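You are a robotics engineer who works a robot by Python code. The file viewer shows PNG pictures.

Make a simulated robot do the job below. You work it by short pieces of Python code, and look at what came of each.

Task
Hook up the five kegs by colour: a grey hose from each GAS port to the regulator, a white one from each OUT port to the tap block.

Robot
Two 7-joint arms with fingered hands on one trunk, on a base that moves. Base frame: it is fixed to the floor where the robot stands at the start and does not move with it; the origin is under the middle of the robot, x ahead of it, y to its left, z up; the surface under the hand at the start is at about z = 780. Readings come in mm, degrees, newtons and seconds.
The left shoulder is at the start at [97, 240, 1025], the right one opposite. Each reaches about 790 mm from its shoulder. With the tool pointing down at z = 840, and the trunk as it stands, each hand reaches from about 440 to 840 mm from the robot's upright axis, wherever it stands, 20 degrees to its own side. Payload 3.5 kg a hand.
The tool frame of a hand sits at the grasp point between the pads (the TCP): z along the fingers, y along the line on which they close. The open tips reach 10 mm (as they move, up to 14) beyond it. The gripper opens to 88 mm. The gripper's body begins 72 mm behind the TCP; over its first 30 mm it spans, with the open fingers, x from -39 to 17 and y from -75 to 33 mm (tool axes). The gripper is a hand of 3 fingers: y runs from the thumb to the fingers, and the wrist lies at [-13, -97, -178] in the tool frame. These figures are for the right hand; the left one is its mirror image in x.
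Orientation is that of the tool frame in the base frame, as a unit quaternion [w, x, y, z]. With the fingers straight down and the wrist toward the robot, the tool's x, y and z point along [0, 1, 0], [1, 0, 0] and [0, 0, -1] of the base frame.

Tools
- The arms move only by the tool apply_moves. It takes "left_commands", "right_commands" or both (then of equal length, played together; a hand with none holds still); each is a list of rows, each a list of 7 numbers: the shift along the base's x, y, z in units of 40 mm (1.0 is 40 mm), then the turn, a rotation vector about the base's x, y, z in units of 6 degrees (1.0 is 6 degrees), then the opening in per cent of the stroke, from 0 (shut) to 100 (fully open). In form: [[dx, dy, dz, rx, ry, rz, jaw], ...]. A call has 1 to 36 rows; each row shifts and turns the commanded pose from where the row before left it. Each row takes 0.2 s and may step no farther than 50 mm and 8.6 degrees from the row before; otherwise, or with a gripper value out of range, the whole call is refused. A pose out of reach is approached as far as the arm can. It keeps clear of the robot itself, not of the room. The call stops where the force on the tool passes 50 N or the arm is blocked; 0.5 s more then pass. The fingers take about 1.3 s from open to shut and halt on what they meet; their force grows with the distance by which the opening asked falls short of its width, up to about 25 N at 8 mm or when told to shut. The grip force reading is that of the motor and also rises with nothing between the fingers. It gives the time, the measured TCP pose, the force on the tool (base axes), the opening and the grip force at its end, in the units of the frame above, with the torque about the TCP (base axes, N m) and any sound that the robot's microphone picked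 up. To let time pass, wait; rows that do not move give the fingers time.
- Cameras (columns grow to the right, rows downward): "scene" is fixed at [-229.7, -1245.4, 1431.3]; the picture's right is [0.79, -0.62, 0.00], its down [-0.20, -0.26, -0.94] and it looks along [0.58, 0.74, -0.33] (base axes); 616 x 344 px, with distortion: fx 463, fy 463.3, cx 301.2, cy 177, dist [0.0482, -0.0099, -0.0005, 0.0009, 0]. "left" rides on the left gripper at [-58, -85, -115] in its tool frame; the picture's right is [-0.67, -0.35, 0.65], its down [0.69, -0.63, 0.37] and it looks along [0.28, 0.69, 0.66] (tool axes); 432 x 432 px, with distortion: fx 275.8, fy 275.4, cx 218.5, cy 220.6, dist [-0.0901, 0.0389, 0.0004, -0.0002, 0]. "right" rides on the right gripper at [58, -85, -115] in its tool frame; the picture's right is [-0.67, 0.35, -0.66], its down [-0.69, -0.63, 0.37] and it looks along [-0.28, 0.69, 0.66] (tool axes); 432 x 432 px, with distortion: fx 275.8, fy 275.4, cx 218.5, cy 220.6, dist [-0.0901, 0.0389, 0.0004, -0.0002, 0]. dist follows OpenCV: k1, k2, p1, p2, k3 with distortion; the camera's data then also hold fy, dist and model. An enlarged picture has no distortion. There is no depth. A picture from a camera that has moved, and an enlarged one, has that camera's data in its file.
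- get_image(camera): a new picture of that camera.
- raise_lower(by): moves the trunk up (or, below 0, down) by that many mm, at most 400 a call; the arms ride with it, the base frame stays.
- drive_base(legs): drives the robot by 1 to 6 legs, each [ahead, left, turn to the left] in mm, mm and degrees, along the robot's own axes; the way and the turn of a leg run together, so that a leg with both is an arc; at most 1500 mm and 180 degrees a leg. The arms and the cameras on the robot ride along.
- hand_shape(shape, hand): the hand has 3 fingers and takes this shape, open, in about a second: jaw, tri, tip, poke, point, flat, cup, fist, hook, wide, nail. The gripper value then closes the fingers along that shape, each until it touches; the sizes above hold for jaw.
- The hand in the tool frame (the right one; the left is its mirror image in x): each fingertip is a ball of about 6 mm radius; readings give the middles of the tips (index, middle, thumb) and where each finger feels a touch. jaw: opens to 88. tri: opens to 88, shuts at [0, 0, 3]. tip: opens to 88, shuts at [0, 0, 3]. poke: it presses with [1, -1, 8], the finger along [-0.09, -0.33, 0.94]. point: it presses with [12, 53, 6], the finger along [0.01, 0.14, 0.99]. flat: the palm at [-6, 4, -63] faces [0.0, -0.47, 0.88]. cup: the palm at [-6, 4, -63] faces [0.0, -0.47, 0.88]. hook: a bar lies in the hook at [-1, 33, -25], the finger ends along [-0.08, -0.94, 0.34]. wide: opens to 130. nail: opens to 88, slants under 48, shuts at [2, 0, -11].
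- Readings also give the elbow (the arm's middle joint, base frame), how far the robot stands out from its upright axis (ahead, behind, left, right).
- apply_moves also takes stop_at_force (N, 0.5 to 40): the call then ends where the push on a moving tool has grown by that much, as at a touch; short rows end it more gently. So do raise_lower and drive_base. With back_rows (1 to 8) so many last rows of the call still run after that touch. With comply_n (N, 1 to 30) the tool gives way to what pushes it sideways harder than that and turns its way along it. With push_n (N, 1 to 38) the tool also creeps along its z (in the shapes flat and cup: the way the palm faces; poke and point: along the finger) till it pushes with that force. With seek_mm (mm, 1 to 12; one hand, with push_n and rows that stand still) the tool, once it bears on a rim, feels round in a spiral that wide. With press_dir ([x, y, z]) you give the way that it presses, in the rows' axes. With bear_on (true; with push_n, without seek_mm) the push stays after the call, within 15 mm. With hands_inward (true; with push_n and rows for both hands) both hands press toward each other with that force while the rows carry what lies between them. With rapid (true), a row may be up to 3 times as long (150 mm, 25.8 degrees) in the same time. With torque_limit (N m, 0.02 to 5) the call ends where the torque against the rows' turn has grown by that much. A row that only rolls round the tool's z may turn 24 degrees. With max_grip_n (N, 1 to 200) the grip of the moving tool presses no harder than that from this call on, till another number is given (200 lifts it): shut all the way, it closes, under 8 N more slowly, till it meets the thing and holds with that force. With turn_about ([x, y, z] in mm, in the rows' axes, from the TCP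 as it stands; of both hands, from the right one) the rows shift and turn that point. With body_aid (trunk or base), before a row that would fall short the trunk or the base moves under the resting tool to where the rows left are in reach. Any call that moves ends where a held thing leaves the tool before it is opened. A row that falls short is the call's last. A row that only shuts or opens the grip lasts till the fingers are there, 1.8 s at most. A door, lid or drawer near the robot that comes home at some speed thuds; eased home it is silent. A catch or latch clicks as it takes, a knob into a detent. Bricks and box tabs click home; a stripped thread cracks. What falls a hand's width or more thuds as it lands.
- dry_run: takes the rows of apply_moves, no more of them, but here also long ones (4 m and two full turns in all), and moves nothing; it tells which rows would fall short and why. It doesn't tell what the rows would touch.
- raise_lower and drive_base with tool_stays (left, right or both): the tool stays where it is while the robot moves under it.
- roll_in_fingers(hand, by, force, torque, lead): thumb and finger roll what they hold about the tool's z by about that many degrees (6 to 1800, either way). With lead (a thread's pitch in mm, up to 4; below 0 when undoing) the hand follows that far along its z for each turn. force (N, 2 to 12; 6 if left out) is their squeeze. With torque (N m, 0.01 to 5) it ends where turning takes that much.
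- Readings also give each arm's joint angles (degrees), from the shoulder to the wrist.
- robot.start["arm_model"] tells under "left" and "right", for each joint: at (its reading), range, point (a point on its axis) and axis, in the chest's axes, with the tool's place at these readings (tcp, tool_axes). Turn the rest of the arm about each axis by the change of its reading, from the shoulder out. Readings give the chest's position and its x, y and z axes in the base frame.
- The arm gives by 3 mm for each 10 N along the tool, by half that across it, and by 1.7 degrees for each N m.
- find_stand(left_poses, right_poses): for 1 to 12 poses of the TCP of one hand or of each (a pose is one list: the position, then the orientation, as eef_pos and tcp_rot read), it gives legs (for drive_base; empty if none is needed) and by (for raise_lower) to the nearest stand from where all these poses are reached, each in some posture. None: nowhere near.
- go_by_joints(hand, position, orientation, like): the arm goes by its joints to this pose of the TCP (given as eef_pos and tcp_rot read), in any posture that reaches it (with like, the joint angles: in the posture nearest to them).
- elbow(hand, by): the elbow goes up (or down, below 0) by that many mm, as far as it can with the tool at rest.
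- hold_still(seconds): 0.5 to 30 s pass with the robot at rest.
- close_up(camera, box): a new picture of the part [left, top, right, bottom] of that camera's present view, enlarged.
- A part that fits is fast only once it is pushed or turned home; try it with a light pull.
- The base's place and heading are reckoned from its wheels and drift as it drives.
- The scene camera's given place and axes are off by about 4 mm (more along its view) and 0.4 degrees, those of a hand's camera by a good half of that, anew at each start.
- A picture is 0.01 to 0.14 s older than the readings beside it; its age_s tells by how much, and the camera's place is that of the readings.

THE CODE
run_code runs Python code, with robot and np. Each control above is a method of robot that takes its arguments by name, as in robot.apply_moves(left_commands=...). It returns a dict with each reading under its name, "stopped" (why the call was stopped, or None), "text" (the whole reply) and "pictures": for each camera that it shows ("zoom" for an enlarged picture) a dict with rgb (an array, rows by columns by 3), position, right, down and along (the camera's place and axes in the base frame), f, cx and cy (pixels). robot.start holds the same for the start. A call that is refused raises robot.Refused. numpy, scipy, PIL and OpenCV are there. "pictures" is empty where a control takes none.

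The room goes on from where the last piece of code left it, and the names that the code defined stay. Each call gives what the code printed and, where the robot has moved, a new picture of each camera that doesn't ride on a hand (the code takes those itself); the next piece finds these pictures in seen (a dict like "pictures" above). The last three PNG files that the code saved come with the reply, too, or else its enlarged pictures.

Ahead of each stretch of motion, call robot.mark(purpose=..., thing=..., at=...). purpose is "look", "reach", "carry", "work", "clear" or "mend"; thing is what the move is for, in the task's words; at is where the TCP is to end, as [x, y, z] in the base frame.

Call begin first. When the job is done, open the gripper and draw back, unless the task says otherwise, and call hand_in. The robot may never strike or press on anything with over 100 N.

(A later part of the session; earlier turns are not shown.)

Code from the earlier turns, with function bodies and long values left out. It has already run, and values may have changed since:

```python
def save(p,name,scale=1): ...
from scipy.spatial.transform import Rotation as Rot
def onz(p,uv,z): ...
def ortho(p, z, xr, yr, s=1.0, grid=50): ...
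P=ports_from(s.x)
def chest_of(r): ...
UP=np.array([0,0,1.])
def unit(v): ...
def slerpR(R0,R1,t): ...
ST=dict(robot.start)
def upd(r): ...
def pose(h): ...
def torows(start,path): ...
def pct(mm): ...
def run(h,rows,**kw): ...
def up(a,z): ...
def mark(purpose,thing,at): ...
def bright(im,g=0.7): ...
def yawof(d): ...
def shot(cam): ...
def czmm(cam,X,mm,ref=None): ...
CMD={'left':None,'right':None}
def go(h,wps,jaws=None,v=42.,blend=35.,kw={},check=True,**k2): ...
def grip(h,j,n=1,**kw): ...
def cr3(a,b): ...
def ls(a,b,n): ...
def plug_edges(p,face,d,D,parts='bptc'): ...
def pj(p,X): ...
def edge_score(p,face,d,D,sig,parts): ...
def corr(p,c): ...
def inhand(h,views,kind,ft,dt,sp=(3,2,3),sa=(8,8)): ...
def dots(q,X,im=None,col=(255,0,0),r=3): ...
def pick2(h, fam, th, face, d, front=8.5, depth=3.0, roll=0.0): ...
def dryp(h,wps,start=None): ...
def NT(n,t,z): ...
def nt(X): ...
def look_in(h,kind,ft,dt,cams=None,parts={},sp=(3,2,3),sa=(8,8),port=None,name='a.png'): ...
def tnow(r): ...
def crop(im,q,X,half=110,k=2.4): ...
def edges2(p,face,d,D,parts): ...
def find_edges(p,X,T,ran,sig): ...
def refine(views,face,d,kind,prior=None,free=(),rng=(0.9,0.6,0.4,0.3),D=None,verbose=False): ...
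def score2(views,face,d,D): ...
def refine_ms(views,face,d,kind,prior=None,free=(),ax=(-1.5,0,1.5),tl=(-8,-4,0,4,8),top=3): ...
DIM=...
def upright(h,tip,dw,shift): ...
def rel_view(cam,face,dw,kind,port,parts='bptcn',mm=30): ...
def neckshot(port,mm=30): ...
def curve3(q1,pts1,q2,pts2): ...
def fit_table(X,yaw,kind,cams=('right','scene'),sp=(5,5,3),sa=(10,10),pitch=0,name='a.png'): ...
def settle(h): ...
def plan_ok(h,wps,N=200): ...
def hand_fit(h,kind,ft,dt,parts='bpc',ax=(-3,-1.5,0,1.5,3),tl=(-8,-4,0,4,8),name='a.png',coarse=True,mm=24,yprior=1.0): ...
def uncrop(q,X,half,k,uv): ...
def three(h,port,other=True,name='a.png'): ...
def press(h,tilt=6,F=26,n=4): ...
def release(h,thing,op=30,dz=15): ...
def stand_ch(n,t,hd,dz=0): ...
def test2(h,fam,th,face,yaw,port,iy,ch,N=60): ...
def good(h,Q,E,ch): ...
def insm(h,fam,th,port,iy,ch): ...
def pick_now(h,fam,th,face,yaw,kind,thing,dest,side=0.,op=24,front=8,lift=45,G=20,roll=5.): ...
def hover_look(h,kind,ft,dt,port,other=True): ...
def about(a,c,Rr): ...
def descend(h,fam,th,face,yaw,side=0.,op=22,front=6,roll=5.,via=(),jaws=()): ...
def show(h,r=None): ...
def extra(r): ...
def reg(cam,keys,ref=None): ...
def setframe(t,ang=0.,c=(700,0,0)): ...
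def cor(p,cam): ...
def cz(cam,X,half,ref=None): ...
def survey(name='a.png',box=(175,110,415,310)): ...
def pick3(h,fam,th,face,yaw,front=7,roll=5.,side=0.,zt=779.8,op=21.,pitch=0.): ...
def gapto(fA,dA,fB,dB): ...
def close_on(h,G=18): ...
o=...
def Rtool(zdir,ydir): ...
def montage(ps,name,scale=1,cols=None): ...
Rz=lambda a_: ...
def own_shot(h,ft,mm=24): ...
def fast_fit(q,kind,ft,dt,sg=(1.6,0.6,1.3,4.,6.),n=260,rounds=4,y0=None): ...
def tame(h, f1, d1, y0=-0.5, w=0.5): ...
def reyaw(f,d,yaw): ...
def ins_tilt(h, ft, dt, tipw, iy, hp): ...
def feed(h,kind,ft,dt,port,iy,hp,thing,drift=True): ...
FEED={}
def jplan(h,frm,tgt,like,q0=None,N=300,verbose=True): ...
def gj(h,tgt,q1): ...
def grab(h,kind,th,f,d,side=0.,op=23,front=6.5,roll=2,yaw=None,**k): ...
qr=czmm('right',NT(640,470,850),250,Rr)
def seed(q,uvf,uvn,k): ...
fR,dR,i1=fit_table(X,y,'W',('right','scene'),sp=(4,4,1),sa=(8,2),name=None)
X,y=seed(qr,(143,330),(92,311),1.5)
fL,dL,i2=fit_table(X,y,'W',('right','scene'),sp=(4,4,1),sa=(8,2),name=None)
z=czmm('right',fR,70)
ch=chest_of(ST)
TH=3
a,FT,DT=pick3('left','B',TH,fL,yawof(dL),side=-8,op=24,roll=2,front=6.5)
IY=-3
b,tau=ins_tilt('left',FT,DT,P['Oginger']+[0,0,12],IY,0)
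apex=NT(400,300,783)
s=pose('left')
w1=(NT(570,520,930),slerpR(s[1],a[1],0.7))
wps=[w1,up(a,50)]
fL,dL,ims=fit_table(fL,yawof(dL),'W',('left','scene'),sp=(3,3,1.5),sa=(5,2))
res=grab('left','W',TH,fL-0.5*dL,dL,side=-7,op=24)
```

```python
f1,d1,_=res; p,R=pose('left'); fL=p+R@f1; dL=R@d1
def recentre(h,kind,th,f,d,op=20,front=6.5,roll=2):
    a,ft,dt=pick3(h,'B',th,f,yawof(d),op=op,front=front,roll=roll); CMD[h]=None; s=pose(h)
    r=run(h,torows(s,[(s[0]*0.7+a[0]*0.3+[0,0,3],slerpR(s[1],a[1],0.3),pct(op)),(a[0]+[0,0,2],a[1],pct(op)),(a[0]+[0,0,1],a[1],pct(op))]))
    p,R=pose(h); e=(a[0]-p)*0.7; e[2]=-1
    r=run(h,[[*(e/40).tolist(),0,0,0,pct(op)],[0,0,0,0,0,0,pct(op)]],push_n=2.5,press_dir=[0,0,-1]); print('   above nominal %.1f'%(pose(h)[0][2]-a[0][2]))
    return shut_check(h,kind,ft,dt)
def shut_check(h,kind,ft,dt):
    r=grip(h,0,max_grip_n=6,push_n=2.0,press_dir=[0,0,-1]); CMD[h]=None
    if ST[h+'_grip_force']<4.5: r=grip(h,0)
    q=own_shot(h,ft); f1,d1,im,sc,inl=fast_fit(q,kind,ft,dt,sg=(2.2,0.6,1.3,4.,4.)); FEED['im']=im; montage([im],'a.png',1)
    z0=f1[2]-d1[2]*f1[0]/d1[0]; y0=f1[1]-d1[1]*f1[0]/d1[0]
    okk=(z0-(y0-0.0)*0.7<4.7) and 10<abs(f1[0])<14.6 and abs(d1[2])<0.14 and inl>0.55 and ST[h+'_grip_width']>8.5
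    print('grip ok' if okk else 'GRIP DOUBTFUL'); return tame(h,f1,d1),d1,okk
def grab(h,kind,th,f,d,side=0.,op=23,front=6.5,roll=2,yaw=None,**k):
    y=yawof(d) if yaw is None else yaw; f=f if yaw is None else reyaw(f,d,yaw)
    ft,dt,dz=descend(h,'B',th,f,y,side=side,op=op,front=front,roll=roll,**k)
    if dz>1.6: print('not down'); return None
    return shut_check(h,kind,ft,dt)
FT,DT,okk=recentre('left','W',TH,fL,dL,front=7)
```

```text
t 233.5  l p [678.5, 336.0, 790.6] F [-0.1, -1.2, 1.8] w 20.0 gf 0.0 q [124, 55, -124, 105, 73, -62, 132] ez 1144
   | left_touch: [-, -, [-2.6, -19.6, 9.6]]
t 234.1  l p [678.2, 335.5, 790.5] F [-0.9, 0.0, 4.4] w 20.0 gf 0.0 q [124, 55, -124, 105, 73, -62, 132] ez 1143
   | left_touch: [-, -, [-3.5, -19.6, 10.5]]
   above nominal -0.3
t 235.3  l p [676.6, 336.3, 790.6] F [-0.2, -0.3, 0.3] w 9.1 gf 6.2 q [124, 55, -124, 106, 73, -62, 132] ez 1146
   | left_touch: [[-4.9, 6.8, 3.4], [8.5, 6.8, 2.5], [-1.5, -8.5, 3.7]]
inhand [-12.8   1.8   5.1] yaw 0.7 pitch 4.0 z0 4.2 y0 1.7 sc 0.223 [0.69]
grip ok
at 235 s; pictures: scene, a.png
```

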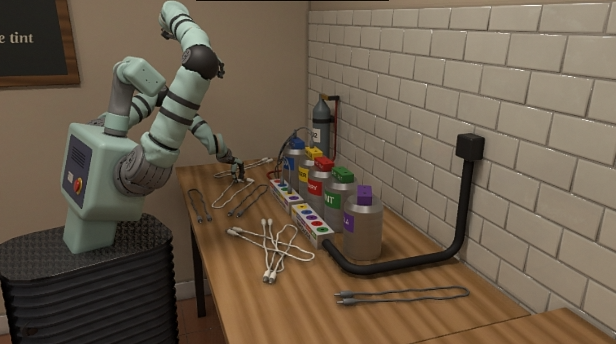

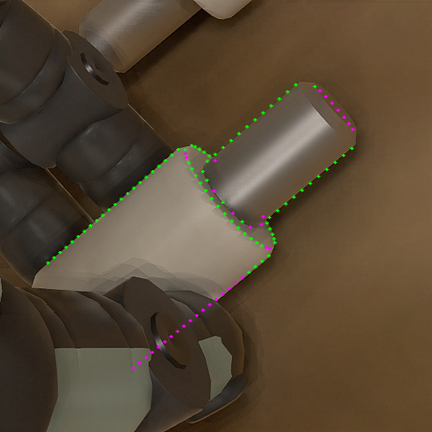

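```python
import inspect,time
port=P['Oginger']+np.array([-0.4,-1.2,-0.8])
print(FT,DT,TH,IY,port)
b,tau=ins_tilt('left',FT,DT,port+[0,0,12],IY,0)
print(b,tau)
s=pose('left'); print(s)
print(ST.keys())
```

```text
[-13.3   0.7   3.6] [-1.   0.   0.1] 3 -3 [795.1 -20.1 973.8]
(array([ 792.5,  -19.3, 1014.9]), array([[ 0.1, -0.1,  1. ],
       [-0. , -1. , -0.1],
       [ 1. , -0. , -0.1]])) 0.0
(array([676.6, 336.3, 790.6]), array([[-0.3,  0.9,  0. ],
       [ 0.9,  0.3, -0. ],
       [-0. ,  0. , -1. ]]))
dict_keys(['stopped', 'text', 't', 'left_eef_pos', 'left_tcp_rot', 'left_force', 'left_ft_torque', 'left_grip_width', 'left_grip_force', 'left_shape', 'left_fingertips', 'left_joint angles', 'left_elbow', 'right_eef_pos', 'right_tcp_rot', 'right_force', 'right_ft_torque', 'right_grip_width', 'right_grip_force', 'right_shape', 'right_fingertips', 'right_joint angles', 'right_elbow', 'trunk travel left (down, up)', 'robot x, y, heading', 'stands out', 'chest position', 'chest axes', 'pictures', 'arm_model', 'left hand out of reach, approached as far as the arm can', "left joints allow a turn about the tool's z of", 'left_mean force', 'left_touch', 'right_mean force', 'stopped in row 4 (left hand)', 'stopped in row 6 (left hand)', 'stopped in row 15 (left hand)', 'the left tool went since the first touch', 'stopped in row 2 (left hand)', 'heard', 'stopped in row 5 (left hand)'])
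at 235 s; pictures: none, as the robot has not moved
```

```python
s=pose('left')
wps=[up(s,40),(NT(545,480,880),slerpR(s[1],b[1],0.6)),(NT(610,300,1030),slerpR(s[1],b[1],0.95)),b]
print(plan_ok('left',wps))
mark('carry','white hose plug to ginger OUT port',b[0])
r=go('left',wps,kw=dict(max_grip_n=16))
print(r['text'])
print(hover_look('left','W',FT,DT,port))
```

```text
chain 19.454703470325597 [ 134.   15. -122.   63.    0.  -30.   71.  449.  290. 1148.]
[[ 117.7   58.3 -115.2  105.    73.3  -67.6  128.7  438.3  522.5 1119.8]
 [ 119.5   59.8 -114.   105.8   76.4  -69.   126.6  432.9  526.6 1129.2]
 [ 122.3   60.8 -114.1  106.4   79.4  -69.6  124.8  427.4  528.2 1141.4]
 [ 123.1   59.9 -114.9  109.    74.   -72.   125.4  429.1  523.1 1144.3]
 [ 123.9   58.9 -115.9  111.5   68.7  -74.5  125.7  430.8  518.  1147. ]
 [ 124.7   57.9 -117.2  113.9   63.5  -76.9  125.6  432.5  512.9 1149.4]
 [ 125.4   56.9 -118.6  116.1   58.3  -79.2  125.2  434.1  507.9 1151.5]
 [ 126.1   55.9 -120.2  118.    53.2  -81.3  124.4  435.6  503.2 1153.4]
 [ 126.6   55.1 -122.   119.8   47.9  -83.2  123.1  436.9  499.  1155. ]
 [ 126.8   54.5 -123.4  121.4   42.6  -84.9  121.2  438.   496.5 1155.1]
 [ 126.5   54.3 -124.4  122.7   36.9  -86.3  118.2  438.7  496.4 1153.3]
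 [ 125.9   54.6 -125.1  123.8   31.   -86.9  114.3  439.1  498.6 1150.2]
 [ 126.5   54.3 -127.3  124.5   24.8  -86.7  111.3  438.9  497.3 1151.9]
 [ 128.2   52.4 -125.3  124.4   24.5  -86.   105.6  440.4  485.7 1159.7]
 [ 132.6   49.  -126.4  123.6   24.1  -84.2  102.7  439.3  464.4 1177.8]
 [ 136.1   46.4 -126.4  122.4   23.1  -81.3   98.4  436.3  446.9 1192.6]
 [ 139.4   43.9 -126.3  120.6   21.7  -77.4   93.8  431.4  430.6 1206.6]
 [ 142.5   41.6 -126.   118.4   19.9  -72.6   89.   425.5  415.8 1219.3]
 [ 145.2   39.7 -125.4  115.6   17.7  -66.9   83.8  419.   402.6 1230.3]
 [ 148.3   37.3 -125.6  112.2   14.8  -60.5   79.7  410.6  387.4 1242.1]
 [ 145.8   33.4 -124.8  104.1   12.7  -55.7   77.9  420.6  369.4 1229.1]
 [ 143.2   29.4 -124.    95.5   10.3  -50.5   76.1  429.7  351.2 1213.9]
 [ 140.4   25.2 -123.3   86.     7.6  -44.7   74.3  437.7  332.2 1196. ]
 [ 137.3   20.6 -122.7   75.3    4.4  -38.2   72.5  444.4  312.1 1174.7]
 [ 133.7   15.2 -122.1   62.6    0.2  -30.4   71.   449.1  289.8 1148.2]]
t 241.1  l p [794.1, -19.5, 1014.8] F [-0.9, -0.4, -0.6] w 8.7 gf 15.8 q [134, 15, -122, 62, 0, -30, 72] ez 1152
   | left_touch: [[-5.6, 7.1, 2.8], [10.0, 7.5, 2.9], [-0.1, -7.9, 3.2]]
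   err [ 1.6 -0.2 -0.1] ang 0.70 rows 23
t: 241.1
left_eef_pos: [794.1, -19.5, 1014.8]
left_tcp_rot: [0.018, 0.734, -0.023, 0.679]
left_force: [-0.9, -0.4, -0.6]
left_ft_torque: [-0.03, 0.01, -0.01]
left_grip_width: 8.7
left_grip_force: 15.8
left_shape: jaw
left_fingertips: [[-5.4, 10.0, 3.5], [9.8, 11.0, 3.2], [0.3, -10.3, 2.4]]
left_touch: [[-5.6, 7.1, 2.8], [10.0, 7.5, 2.9], [-0.1, -7.9, 3.2]]
left_joint angles: [133.8, 15.1, -122.1, 62.5, 0.0, -29.9, 71.5]
left_elbow: [444.0, 292.9, 1152.1]
right_eef_pos: [463.8, 136.6, 1246.3]
right_tcp_rot: [-0.001, 0.708, 0.707, -0.001]
right_force: [0.7, -0.7, 0.4]
right_ft_torque: [0.0, 0.0, 0.0]
right_grip_width: 87.7
right_grip_force: 0.0
right_shape: jaw
right_fingertips: [[5.2, 49.7, 1.5], [-8.6, 49.8, 3.5], [-0.1, -49.8, 1.7]]
right_joint angles: [167.1, 50.9, -84.9, 87.8, -108.9, 122.7, -149.5]
right_elbow: [307.3, -136.2, 1317.4]
left joints allow a turn about the tool's z of: [10.0, -90.0]
trunk travel left (down, up): [-118.0, 337.0]
robot x, y, heading: [58.9, 152.8, -0.2]
stands out: [749.0, 254.0, 304.0, 349.0]
chest position: [120.9, 153.0, 1031.3]
chest axes: [[0.9555, -0.0021, -0.2949], [0.0024, 1.0, 0.0006], [0.2949, -0.0013, 0.9555]]
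inhand [-14.7   1.8   4.3] [-1.0, 0.01, 0.025] z0 3.9 y0 1.6 sc 0.223 [0.61]
tip-port [ 1.2 -1.3 10.4] [-0.054, -0.002, -0.999]
(array([-14.7,   1.8,   4.3]), array([-1.,  0.,  0.]))
at 241 s; pictures: scene, a.png
```

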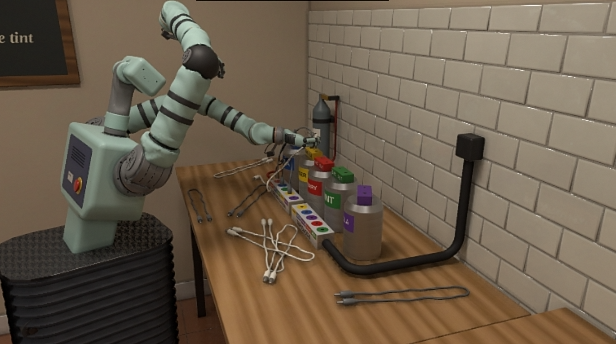

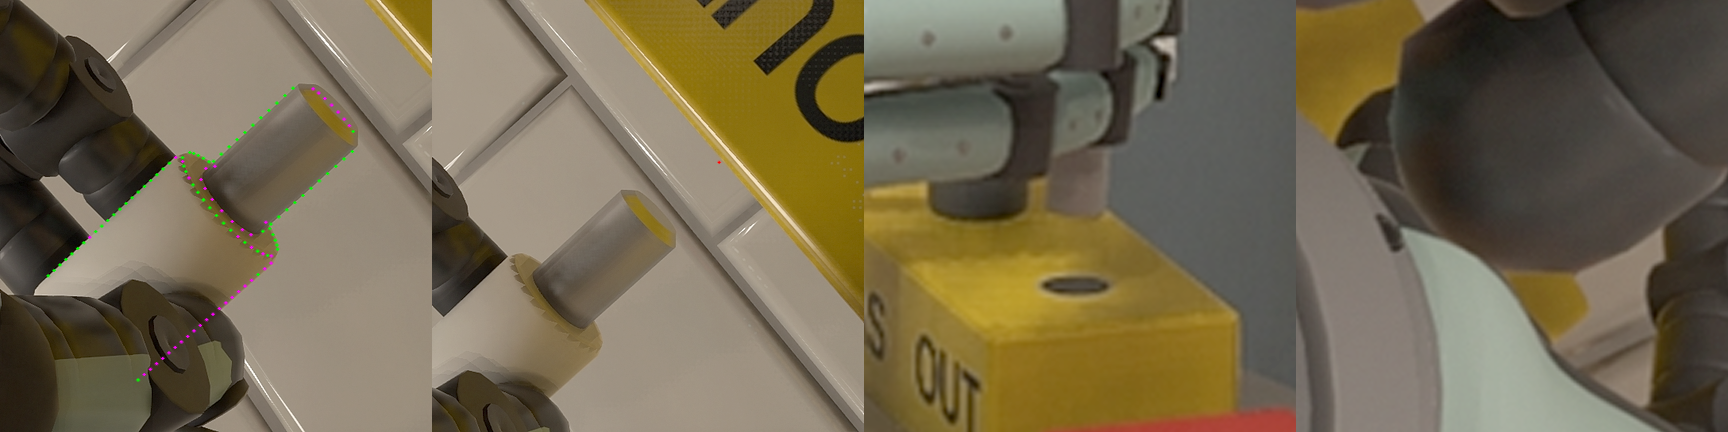

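```python
FT,DT=np.array([-14.7,1.6,4.2]),unit(np.array([-1,0.01,0.025]))
d=feed('left','W',FT,DT,port,IY,0,'white hose plug into ginger OUT port')
print(d)
if d>7:
    sn=press('left'); print('snap',sn)
    if sn: release('left','white hose plug in ginger OUT')
three('left',port)
```

```text
inhand [-15.    1.2   3.6] yaw 0.7 pitch 1.3 z0 3.2 y0 1.0 sc 0.219 [0.64]
t 242.3  l p [792.2, -18.7, 1009.7] F [-0.1, -0.1, 0.1] w 8.7 gf 15.7 q [135, 15, -124, 64, -1, -35, 74] ez 1149
   | left_touch: [[-5.5, 6.7, 3.1], [10.7, 7.4, 2.7], [0.6, -7.5, 3.0]]
   err [-0.8  1.   1.9] ang 0.59 rows 3
t 243.8  l p [792.4, -21.7, 994.0] F [-1.0, 0.0, 2.8] w 8.6 gf 16.0 q [132, 14, -123, 64, -2, -36, 74] ez 1136
   | left_touch: [[-4.6, 6.6, 2.9], [9.6, 6.6, 2.9], [1.3, -8.3, 2.7]]
   tau 0.0 depth 10.8
10.794967508713057
t 245.4  l p [793.0, -20.5, 981.9] F [1.1, -2.0, 22.6] w 6.6 gf 25.0 q [132, 14, -123, 62, 0, -31, 73] ez 1133
   | left_touch: [[-4.0, 8.1, 3.3], [10.0, 8.0, 2.4], [3.8, -6.6, 2.3]]
   | heard: snap
[[-4.4, 10.9, 2.9], [10.3, 10.7, 4.5], [5.6, -10.1, 2.1]]
snap True
t 246.6  l p [790.9, -20.4, 986.9] F [-0.9, -0.1, 0.0] w 34.5 gf 0.0 q [134, 14, -124, 63, 2, -30, 72] ez 1143
at 247 s; pictures: scene, a.png
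```

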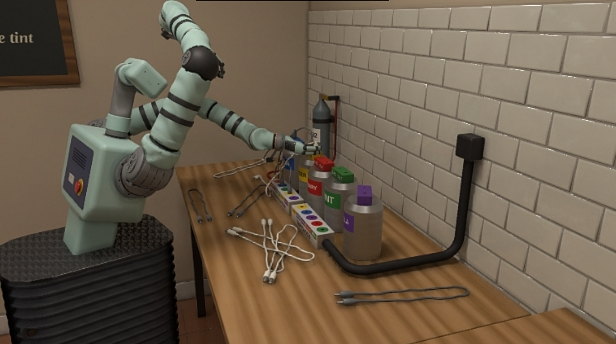

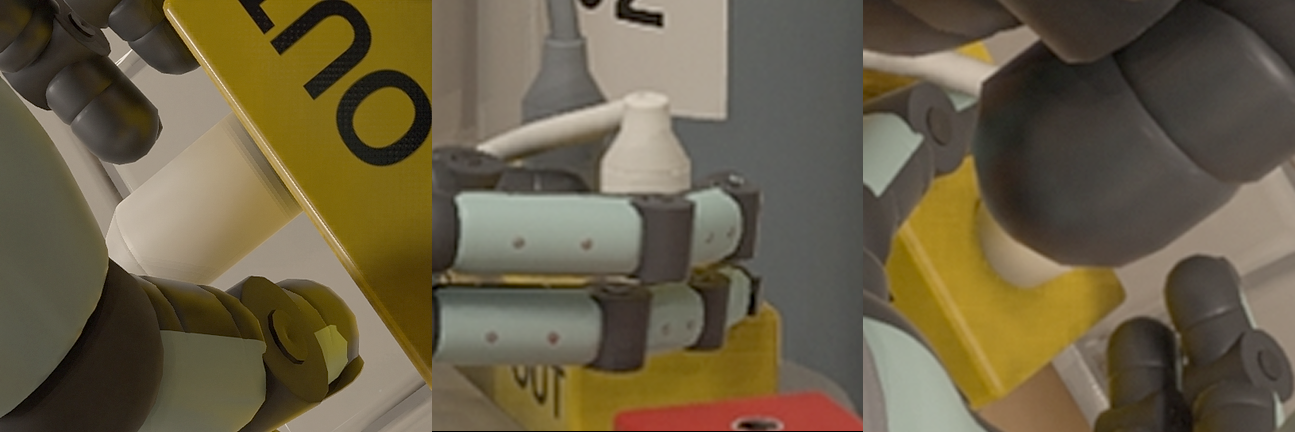

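```python
survey('a.png')
q=shot('left'); q2=shot('right'); montage([bright(q['rgb']),q2['rgb']],'b.png',scale=1.5)
save(czmm('scene',NT(600,330,930),330),'c.png',2)
```

```text
at 247 s; pictures: a.png, b.png, c.png
```

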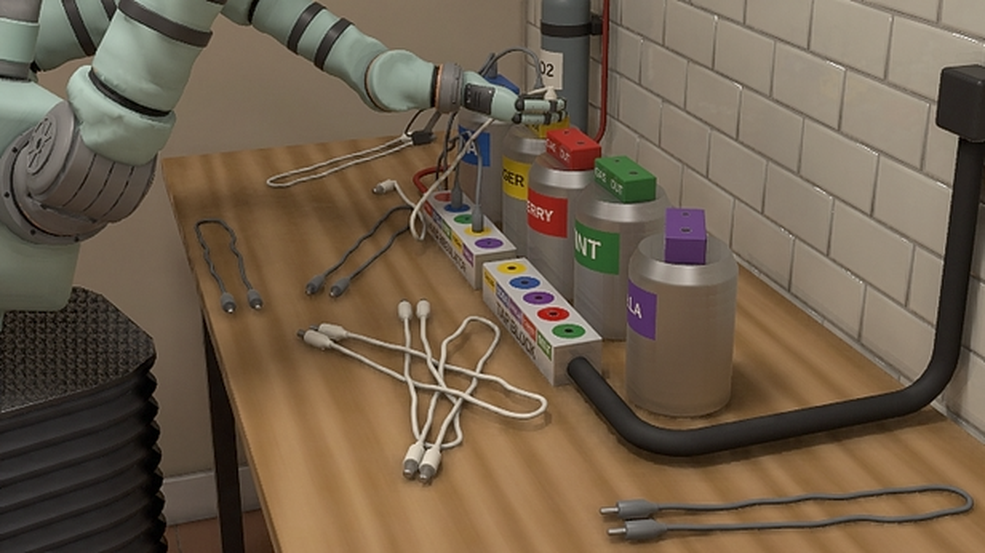

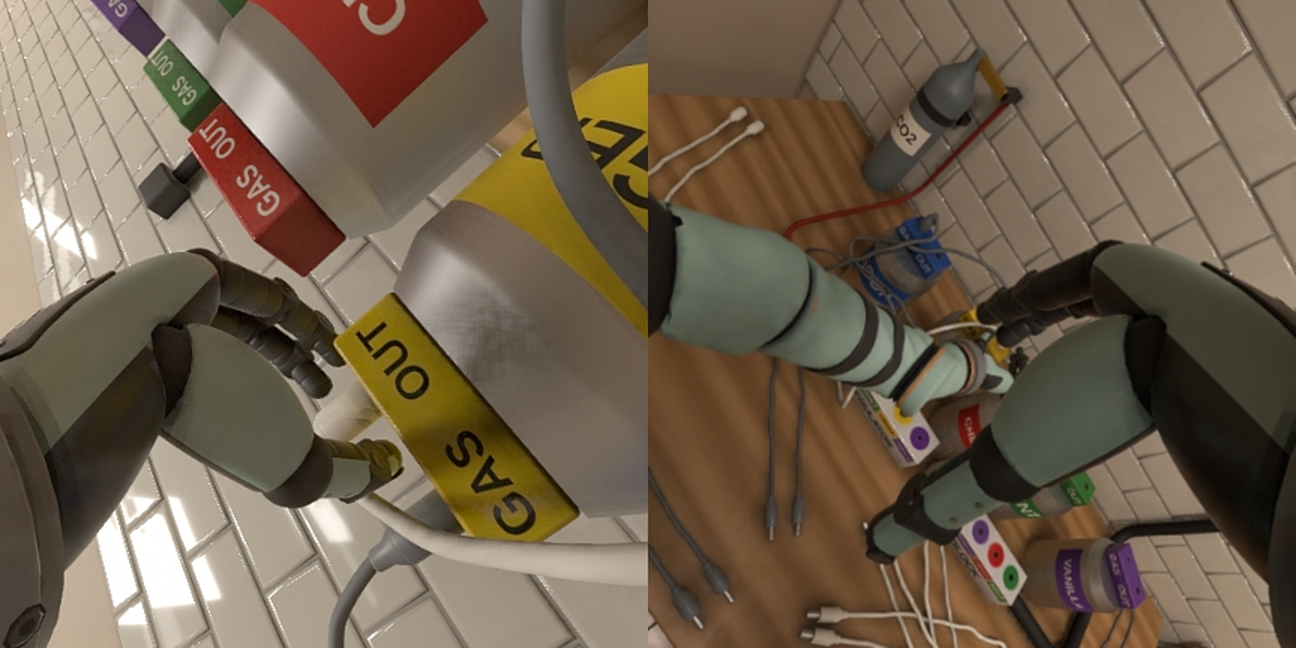

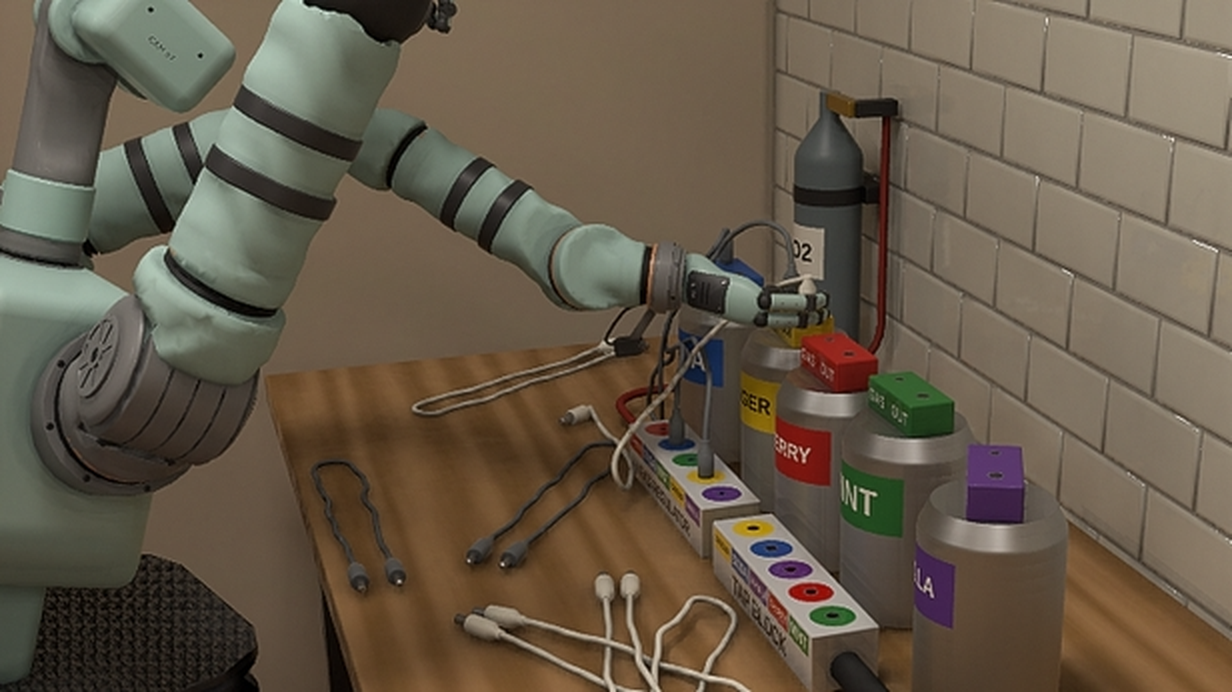

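```python
q=czmm('scene',NT(600,330,930),330)
print(q['rgb'].shape)
X=onz(q,(572/2,418/2),788); print(X,nt(X))
q=czmm('scene',X,90); save(q,'a.png',2)
print(pose('left'))
print(nt(pose('left')[0]))
```

```text
(346, 616, 3)
[747.7 319.7 788. ] [606.7 541.4 788. ]
(array([790.9, -20.4, 986.9]), array([[ 0.1, -0.1,  1. ],
       [-0. , -1. , -0.1],
       [ 1. , -0. , -0.1]]))
[756.1 232.9 986.9]
at 247 s; pictures: a.png
```

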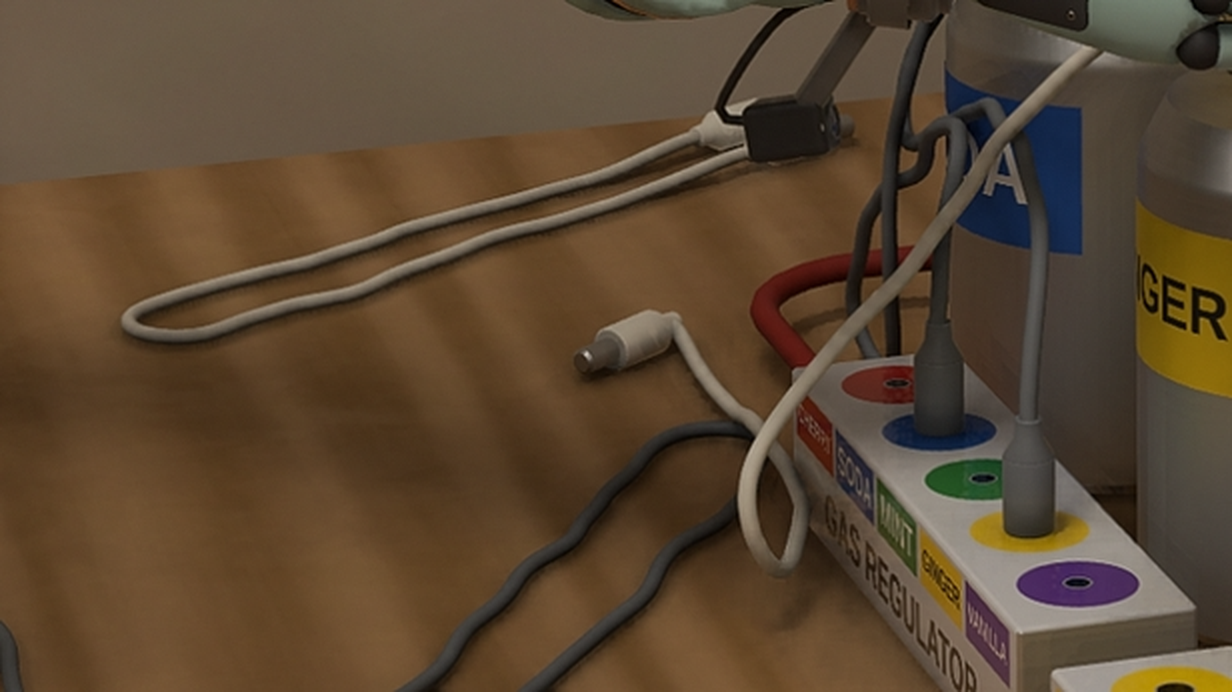

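```python
sd=seed(q,(612,352),(672,320),2); print(sd)
f,d,ims=fit_table(sd[0],sd[1],'W',cams=('scene',))
print(f,yawof(d))
ch=chest_of(ST)
for iy in (-3,10,20,-15):
    print(iy,test2('left','B',3,f,yawof(d),P['Tginger'],iy,ch))
```

```text
(array([744.2, 317.2, 788. ]), -155.6957909237742)
plug [744.6 319.9 788.7] nt [603.7 540.7 788.7] yaw -162.7 pitch 0.6 sc 0.49
[744.6 319.9 788.7] -162.72027740490063
Traceback (most recent call last):
  File "code121", line 6, in <module>
    print(iy,test2('left','B',3,f,yawof(d),P['Tginger'],iy,ch))
             ~~~~~^^^^^^^^^^^^^^^^^^^^^^^^^^^^^^^^^^^^^^^^^^^^
  File "code55", line 7, in test2
    a,ft,dt=pick3(h,fam,th,[face[0],face[1],788],yaw); b=ins_pose(h,fam,th,P[port],iy,ft,dt)
                                                                           ~^^^^^^
TypeError: unhashable type: 'numpy.ndarray'
at 247 s; pictures: a.png
```

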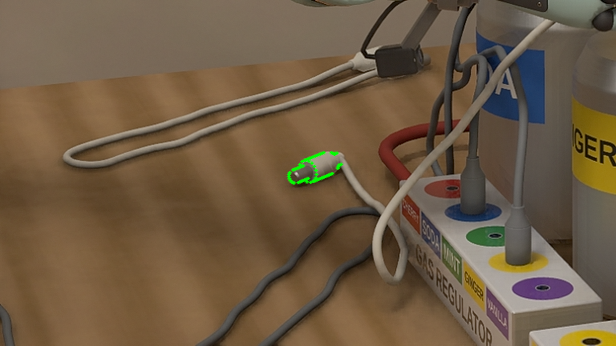

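```python
for iy in (-3,-15,-30,10):
    print(iy,test2('left','B',3,f,yawof(d),'Tginger',iy,ch))
a,ft,dt=pick3('left','B',3,f,yawof(d),front=6.5,roll=2,op=23)
print(a, nt(a[0]))
s=pose('left')
print(plan_ok('left',[(s[0]-s[1][:,2]*70+UP*5,s[1]),(NT(600,400,1020),slerpR(s[1],a[1],0.4)),up(a,110),a]))
```

```text
-3 (np.float64(21.64829941415515), array([[  80.3,   35. ,  -25.9,   42.1,  115.3,  -95.7,  -32.6,  459.5,  470. ,  938.9],
       [  82.2,   36.6,  -26.3,   44.2,  117.3,  -98.4,  -28.6,  461.8,  474.5,  951.7],
       [  84.5,   37.5,  -25.4,   45.1,  118.6, -101.8,  -24.7,  464.7,  475.4,  964.7],
       [  77.8,   38. ,  -27. ,   67.7,  107. ,  -89.5,  -20.6,  451.6,  488.1,  933.5],
       [  75. ,   35.7,  -29.6,   81.3,   92.3,  -80.6,  -17.3,  447.2,  480.4,  914.4],
       [  74.5,   32. ,  -34.5,   90. ,   76.1,  -73.7,  -13.4,  447.7,  462.2,  902.4],
       [  77. ,   28.9,  -43.4,   94.4,   59.3,  -66.8,   -7.6,  453.7,  440.7,  904.3],
       [  80.9,   24.3,  -52.9,   94.6,   41.9,  -62.6,   -0. ,  461. ,  409.6,  911.3],
       [  89.3,   20. ,  -66.6,   91. ,   25.8,  -59.8,   13.4,  472.1,  372.1,  940.8],
       [  97. ,   12.1,  -77.6,   83.3,   13.1,  -60.4,   25. ,  471.2,  320.1,  964.5],
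       [ 103.8,    1.6,  -87.3,   71. ,    4.2,  -61.2,   34.4,  454.4,  260. ,  981.8],
       [ 101.5,    0.2,  -88.8,   68.7,    0.8,  -60.5,   36.4,  450.2,  257.2,  968. ],
       [  99.2,   -1.4,  -90.2,   65.9,   -2.7,  -59.6,   38.5,  444.9,  254. ,  954.1]]))
-15 (np.float64(28.194889510761296), array([[ 83.6,  39.9, -42.9,  42.4, 127.7, -87.6, -36.4, 460.6, 483.3, 958.2],
       [ 85.9,  41.8, -43.7,  44.5, 129.6, -89.7, -32.8, 462. , 488.5, 972.8],
       [ 88.4,  43.2, -43.8,  45.4, 131.2, -92.3, -29.4, 463.7, 490.7, 987.6],
       [ 82.9,  45.4, -42.8,  67.2, 117.6, -77.5, -27. , 452.1, 509.7, 966.9],
       [ 79.7,  43.2, -41.9,  80.5, 101.2, -68.1, -23.7, 449.4, 504.6, 947.7],
       [ 80.4,  40.9, -47.1,  89.1,  84.7, -58.1, -19.6, 453.2, 492.2, 943.2],
       [ 83.5,  37.7, -55. ,  93.8,  65.7, -49.8, -12. , 461.8, 470.8, 947.3],
       [ 87.1,  32.4, -62.7,  94.6,  45. , -45.5,  -1.9, 470.7, 438.4, 951.2],
       [ 90.8,  25.5, -69.8,  91.8,  25.3, -43.9,   8.4, 476.2, 397.1, 955.3],
       [ 95.8,  17.5, -77.7,  85.3,   7.3, -43.5,  19.8, 476.5, 348.8, 965.6],
       [102.2,   8.1, -87. ,  74.9,  -7.8, -44.6,  33.4, 467.3, 292.7, 982.2],
       [100.2,   6.7, -88.6,  72.7, -12. , -44.3,  36.5, 463.7, 289.5, 969.3],
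       [ 98.2,   5.2, -90.2,  70. , -16.3, -44. ,  39.8, 459.2, 285.9, 956.3]]))
-30 (np.float64(30.0), array([[ 105.2,   44.9, -110.7,   42.8,  -31.5,   67.4,   82.2,  471.8,  476.1, 1042. ],
       [ 108.3,   46.8, -110.4,   44.8,  -33.3,   68.9,   84.4,  469.1,  480.6, 1060.1],
       [ 112.3,   47.8, -113.2,   45.8,  -32.1,   70.8,   85. ,  466.7,  480.5, 1079.8],
       [ 116.3,   52.4, -112.2,   66.4,  -27.8,   47.2,   88.7,  455.7,  496.3, 1104.5],
       [ 118.4,   52.5, -111.3,   79.1,  -25.2,   28.1,   89.5,  454. ,  493.7, 1114.6],
       [ 119.4,   49.7, -110.5,   87.1,  -23.6,   11.2,   88.9,  458.8,  478.9, 1117.1],
       [ 119.5,   44.7, -109.6,   91.3,  -21.4,   -3.7,   85.9,  467.3,  453.8, 1113.5],
       [ 118.9,   38. , -108.4,   92.1,  -22. ,  -16.1,   83.4,  475.9,  420.9, 1103.3],
       [ 117.4,   30.2, -106.8,   89.4,  -24. ,  -25.3,   79.4,  481.7,  383.2, 1086.2],
       [ 118. ,   20.8, -108.6,   83.1,  -30.1,  -33.1,   81.4,  479.4,  335.1, 1074.8],
       [ 116.4,   11.2, -108.2,   73.2,  -37.7,  -36.5,   80.3,  470.6,  290. , 1051.5],
       [ 114. ,    9.5, -109.4,   70.9,  -40. ,  -37.8,   82.3,  469.6,  285.7, 1035.6],
       [ 111.4,    7.6, -110.7,   68.2,  -42.5,  -39. ,   84.4,  467.5,  281.2, 1019. ]]))
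10 (np.float64(12.254795513112105), array([[  80.3,   35. ,  -25.9,   42.1,  115.3,  -95.7,  -32.6,  459.5,  470. ,  938.9],
       [  82.2,   36.6,  -26.3,   44.2,  117.3,  -98.4,  -28.6,  461.8,  474.5,  951.7],
       [  84.5,   37.5,  -25.4,   45.1,  118.6, -101.8,  -24.7,  464.7,  475.4,  964.7],
       [  77.9,   37.9,  -27.1,   68.4,  105.2,  -90. ,  -18.2,  452.1,  486.9,  933.7],
       [  75.6,   35. ,  -30. ,   82.2,   89. ,  -82.7,  -12.1,  449. ,  476.1,  915.2],
       [  75.5,   30.4,  -35.1,   90.5,   71.7,  -78.7,   -5.6,  450.7,  452.6,  903.6],
       [  78.6,   26.4,  -44.5,   94.1,   55. ,  -75.1,    2.4,  457.5,  425.3,  907.2],
       [  82.3,   20. ,  -53.1,   93.1,   39.1,  -74.7,    9.7,  462.1,  385.5,  911.7],
       [  89.3,   13.6,  -64.6,   87.6,   26.6,  -74.9,   19.6,  466.3,  340.2,  933.3],
       [  95.6,    4.2,  -73.7,   77.2,   16.8,  -75.8,   26.9,  456.8,  284.1,  950.1],
       [ 105.5,   -7.4,  -86.7,   61. ,   14. ,  -75.4,   37.1,  430.4,  218.1,  979.4],
       [ 103.6,   -9. ,  -88.9,   58.3,   11.7,  -74.3,   39.3,  425.1,  214.6,  967.6],
       [ 101.2,  -10.7,  -90.6,   55.1,    8.7,  -72.9,   40.9,  418.5,  211.1,  954. ]]))
(array([755.9, 322.8, 790.9]), array([[ 1. ,  0.3, -0. ],
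       [ 0.3, -1. , -0. ],
       [-0.1,  0. , -1. ]])) [613.5 547.  790.9]
chain 30.0 [ 85.  40. -45.  42. 127. -88. -35. 464. 479. 964.]
[[ 123.7   18.8 -104.8   63.1    8.4  -28.7   43.8  470.4  315.7 1103.9]
 [ 120.8   23.7  -95.8   75.    15.9  -38.1   33.1  476.2  342.6 1100.1]
 [ 117.    26.7  -87.7   84.9   21.1  -47.3   26.   480.6  362.1 1088.1]
 [ 113.6   32.9  -81.5   91.2   30.4  -48.7   18.4  482.1  398.1 1081.6]
 [ 109.7   38.3  -74.7   96.1   40.5  -50.9   11.   480.   430.9 1072. ]
 [ 105.9   43.   -68.    99.7   51.1  -53.7    4.7  475.   460.  1062.5]
 [ 102.9   47.5  -62.5  102.2   61.6  -56.4   -0.   467.4  486.4 1057.6]
 [ 100.    51.6  -56.9  103.5   72.2  -59.7   -4.2  458.2  509.8 1052.9]
 [  97.2   55.2  -51.4  103.6   82.7  -63.8   -7.7  448.2  530.4 1048.7]
 [  93.7   54.3  -47.1   99.    90.6  -68.   -10.8  447.9  532.  1033.3]
 [  91.7   53.7  -44.7   93.5   98.3  -71.8  -13.2  447.6  532.4 1024. ]
 [  91.1   53.4  -44.5   87.1  106.1  -74.8  -15.6  447.6  532.3 1021.2]
 [  90.9   52.5  -44.4   79.5  113.5  -79.1  -17.6  449.6  528.5 1018.2]
 [  91.2   50.7  -44.4   70.4  120.4  -84.5  -19.3  453.6  520.4 1015.7]
 [  92.2   47.9  -44.5   59.1  126.8  -91.2  -20.8  460.1  506.4 1014.8]
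 [  94.8   43.6  -45.2   43.6  133.   -99.1  -23.   469.7  482.2 1019.1]
 [  91.2   42.9  -45.6   44.6  131.   -95.   -26.4  467.3  485.   999.8]
 [  87.9   41.6  -45.5   44.   128.8  -91.5  -30.2  465.2  483.7  981. ]
 [  85.2   39.6  -45.3   41.8  126.9  -88.3  -34.6  463.5  478.6  963.8]]
at 247 s; pictures: none, as the robot has not moved
```

```python
s=pose('left')
pre=up(a,45)
wps=[(s[0]-s[1][:,2]*75+UP*3,s[1]),(NT(600,330,1030),slerpR(s[1],a[1],0.25)),(NT(590,480,980),slerpR(s[1],a[1],0.8)),pre]
print(plan_ok('left',wps))
mark('reach','other plug of the ginger white hose',a[0])
r=go('left',wps,jaws=[pct(30),pct(30),pct(28),pct(28)])
f,d,ims=fit_table(f,yawof(d),'W',cams=('left','scene'))
survey('b.png')
```

```text
chain 30.0 [ 89.  42. -46.  44. 129. -92. -29. 466. 484. 986.]
[[ 123.7   18.8 -104.8   63.1    8.4  -28.7   43.8  470.4  315.7 1103.9]
 [ 121.    23.9  -96.1   75.7   15.9  -38.7   33.8  476.1  343.2 1101.3]
 [ 117.2   26.9  -88.1   86.2   21.1  -48.5   27.   480.4  363.1 1089.3]
 [ 113.7   33.6  -81.1   94.1   30.8  -51.4   19.6  481.6  401.4 1083.6]
 [ 110.    39.4  -74.   100.5   40.9  -54.8   13.3  478.7  435.9 1075.7]
 [ 106.5   44.6  -66.9  105.5   51.3  -58.5    8.4  472.5  466.8 1068.4]
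 [ 103.3   49.4  -60.3  109.4   61.9  -62.3    4.9  463.6  494.8 1063.5]
 [ 100.9   51.   -56.5  107.3   71.   -63.7    1.3  459.8  505.7 1056.3]
 [  98.    51.7  -51.9  104.5   80.   -66.7   -2.3  456.9  513.6 1045.9]
 [  96.2   52.5  -48.7  101.    88.6  -69.6   -5.   453.9  520.3 1040.3]
 [  94.8   53.   -46.2   96.7   96.9  -73.1   -7.1  451.5  525.1 1036.1]
 [  93.6   53.2  -43.9   91.7  104.7  -77.5   -8.7  450.3  527.6 1032.2]
 [  93.6   53.5  -43.4   85.9  112.4  -81.5  -10.   449.4  529.3 1032.8]
 [  93.7   53.2  -43.    79.2  119.7  -86.5  -10.8  450.   528.  1033.1]
 [  91.7   52.3  -43.7   75.1  121.4  -86.4  -13.8  450.5  526.9 1021.6]
 [  90.    50.9  -44.4   69.9  123.2  -86.7  -17.   452.   523.  1010.7]
 [  88.8   48.9  -45.2   63.5  125.3  -87.6  -20.6  454.8  515.7 1000.7]
 [  88.3   46.1  -45.8   55.4  127.5  -89.3  -24.6  459.1  503.9  992.2]
 [  88.6   42.   -45.7   44.3  129.5  -92.1  -29.4  465.7  484.5  985.5]]
t 251.3  l p [757.9, 323.8, 837.6] F [0.2, -0.4, -0.6] w 28.3 gf 0.1 q [114, 42, -126, 43, -21, 70, 81] ez 1090
   err [2.  1.  1.7] ang 0.22 rows 17
plug [745.8 318.9 788.7] nt [605.1 540.1 788.7] yaw 178.4 pitch 0.1 sc 0.46
at 251 s; pictures: scene, a.png, b.png
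```

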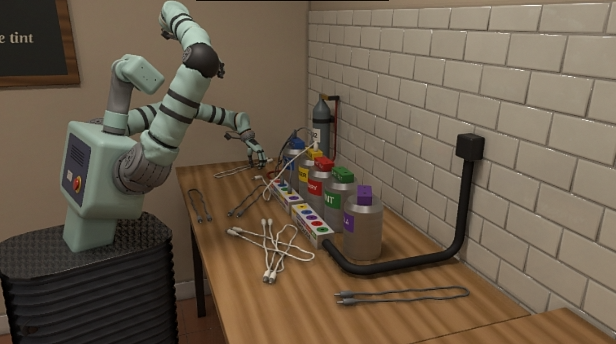

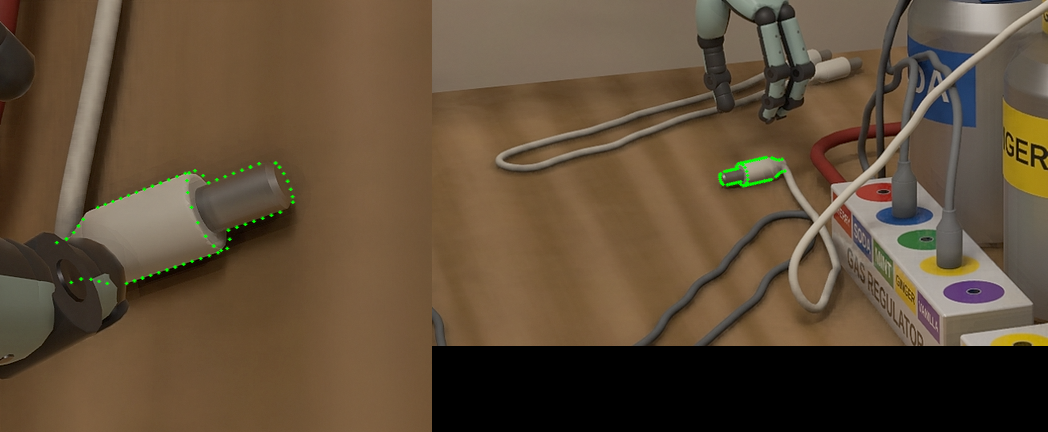

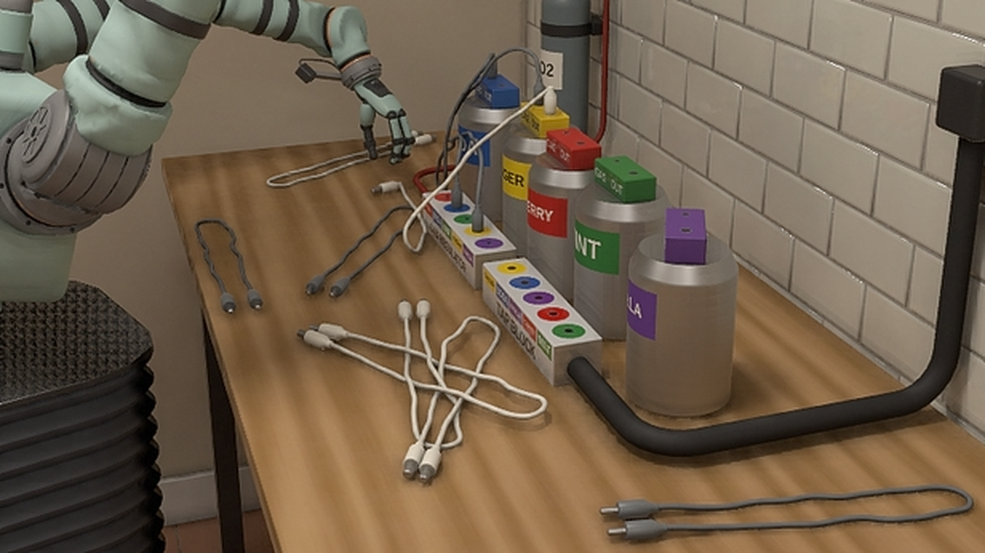

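```python
print(DIM)
f,d,ims=fit_table(f,yawof(d),'W',cams=('left',),sp=(2,2,0.3),sa=(6,2))
q=czmm('left',f-d*12,60)
o=ortho(q,786,(720,810),(270,350),s=8,grid=10); save(o,'b.png')
```

```text
{'G': {'R': 8.0, 'r': 3.2, 'pin': 15.6, 'L': 23.5, 'T': 30.5, 'N': 35.5, 'rn': 4.3, 'ch': 0.8}, 'W': {'R': 8.0, 'r': 4.75, 'pin': 15.6, 'L': 23.5, 'T': 30.5, 'N': 35.5, 'rn': 4.3, 'ch': 0.8}}
plug [746.8 319.3 789.5] nt [606.  540.8 789.5] yaw 176.6 pitch 3.9 sc 0.46
Traceback (most recent call last):
  File "code124", line 4, in <module>
    o=ortho(q,786,(720,810),(270,350),s=8,grid=10); save(o,'b.png')
                                                    ~~~~^^^^^^^^^^^
  File "code1", line 5, in save
    im=Image.fromarray(np.asarray(p['rgb']).astype(np.uint8))
                                  ~^^^^^^^
IndexError: only integers, slices (`:`), ellipsis (`...`), numpy.newaxis (`None`) and integer or boolean arrays are valid indices
at 251 s; pictures: a.png
```

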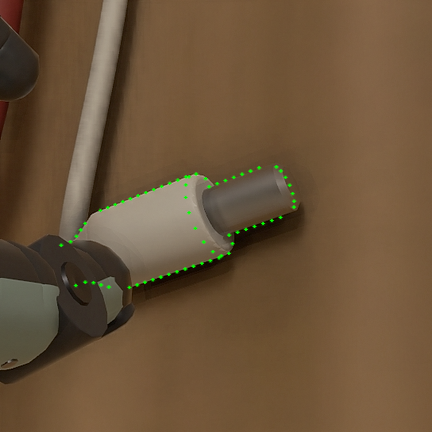

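```python
from PIL import Image
Image.fromarray(np.asarray(o).astype(np.uint8)).save('b.png')
for uv in [(75,230),(95,110),(115,5)]:
    pass
a,ft,dt=pick3('left','B',3,f,yawof(d),front=6.5,roll=2,op=23)
print(a[0],ft)
for T in ([-5,17.7,3],[9,17.7,3],[0,-17.7,3]): print(a[0]+a[1]@np.array(T))
```

```text
[758.4 318.  790.9] [-11.6   0.    1.9]
[752.3 300.5 788.7]
[766.2 299.7 788. ]
[759.3 335.5 787.2]
at 251 s; pictures: b.png
```

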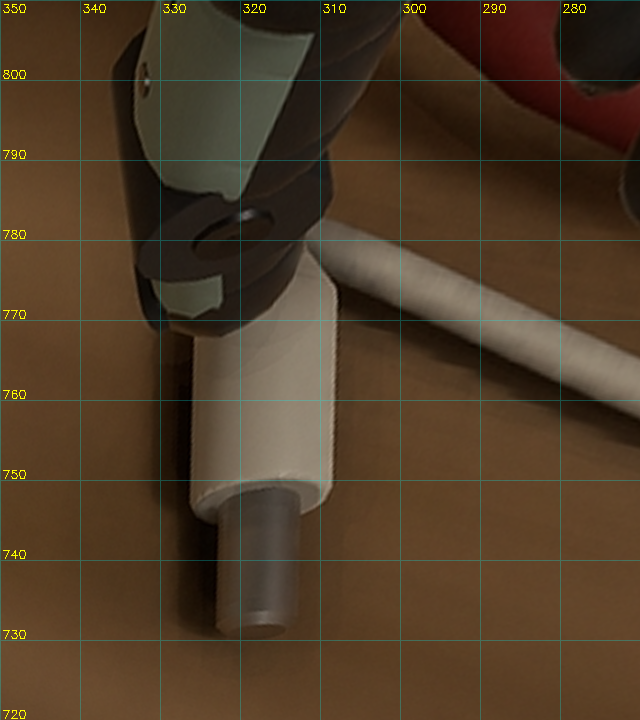

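```python
ch=chest_of(ST)
mark('reach','other plug of the ginger white hose',a[0])
res=grab('left','W',3,f,d,side=-2,op=22,front=6.3,roll=2)
print(res)
```

```text
DRY: left hand would fall short: row 5, 6, 7 (row 5: the arm is stretched; short by 7.0 mm and 3.0 degrees; the last pose is in reach with the trunk moved by -50.0 mm; with body_aid the robot looks for a place from which the rows are in reach)
left fingertips at the last pose, as now bent (base frame): [[751.0, 298.0, 789.0], [765.0, 298.0, 788.0], [758.0, 339.0, 787.0]]
Traceback (most recent call last):
  File "code126", line 3, in <module>
    res=grab('left','W',3,f,d,side=-2,op=22,front=6.3,roll=2)
  File "code114", line 17, in grab
    ft,dt,dz=descend(h,'B',th,f,y,side=side,op=op,front=front,roll=roll,**k)
             ~~~~~~~^^^^^^^^^^^^^^^^^^^^^^^^^^^^^^^^^^^^^^^^^^^^^^^^^^^^^^^^
RuntimeError: dry run failed
at 251 s; pictures: scene
```

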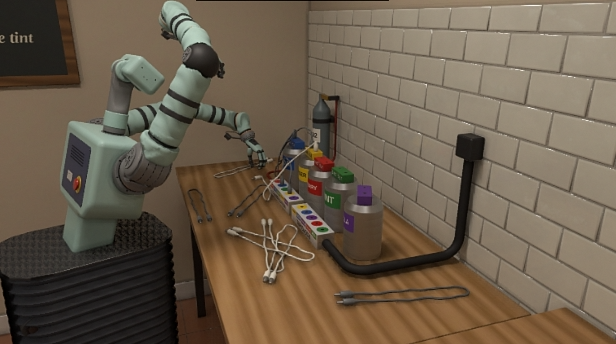

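```python
r=robot.raise_lower(by=-40,tool_stays='left'); upd(r); CMD['left']=None; CMD['right']=None
print(r['text'])
```

```text
t: 252.6
left_eef_pos: [756.0, 323.7, 837.5]
left_tcp_rot: [0.022, 0.988, 0.149, -0.024]
left_force: [0.7, 0.1, -0.5]
left_ft_torque: [-0.02, -0.03, 0.0]
left_grip_width: 28.3
left_grip_force: 0.1
left_shape: jaw
left_fingertips: [[-5.1, 21.0, 2.9], [8.4, 19.9, 2.8], [-0.6, -21.2, 3.1]]
left_joint angles: [125.5, 51.1, -125.3, 55.6, -25.6, 67.2, 87.7]
left_elbow: [468.2, 484.9, 1085.4]
right_eef_pos: [459.6, 137.6, 1206.4]
right_tcp_rot: [-0.002, 0.709, 0.705, -0.002]
right_force: [-0.2, 0.2, -0.3]
right_ft_torque: [-0.02, -0.01, 0.0]
right_grip_width: 87.7
right_grip_force: 0.0
right_shape: jaw
right_fingertips: [[5.2, 49.7, 1.5], [-8.6, 49.8, 3.5], [-0.1, -49.8, 1.7]]
right_joint angles: [170.5, 51.2, -81.5, 88.8, -112.7, 128.7, -150.6]
right_elbow: [326.6, -133.4, 1270.3]
trunk travel left (down, up): [-83.0, 372.0]
robot x, y, heading: [58.9, 152.8, -0.2]
stands out: [737.0, 254.0, 406.0, 351.0]
chest position: [137.9, 152.9, 989.6]
chest axes: [[0.9349, -0.0024, -0.3549], [0.0024, 1.0, -0.0005], [0.3549, -0.0004, 0.9349]]
at 253 s; pictures: scene
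```

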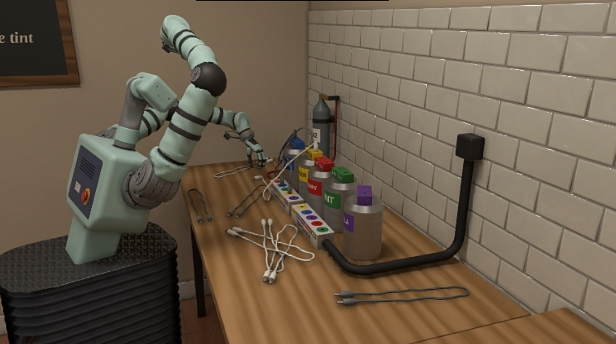

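```python
f,d,ims=fit_table(f,yawof(d),'W',cams=('left',),sp=(2,2,0.3),sa=(4,2),name='b.png')
ch=chest_of(ST)
for iy in (-15,-25,-35):
    m,Q=test2('left','B',3,f,yawof(d),'Tginger',iy,ch); print(iy,m,Q[0],Q[-1])
res=grab('left','W',3,f,d,side=-2,op=22,front=6.3,roll=2)
print(res)
```

```text
plug [745.7 319.9 789.7] nt [604.8 541.  789.7] yaw 177.6 pitch 2.4 sc 0.44
Traceback (most recent call last):
  File "code128", line 4, in <module>
    m,Q=test2('left','B',3,f,yawof(d),'Tginger',iy,ch); print(iy,m,Q[0],Q[-1])
                                                                   ~^^^
TypeError: 'NoneType' object is not subscriptable
at 253 s; pictures: b.png
```

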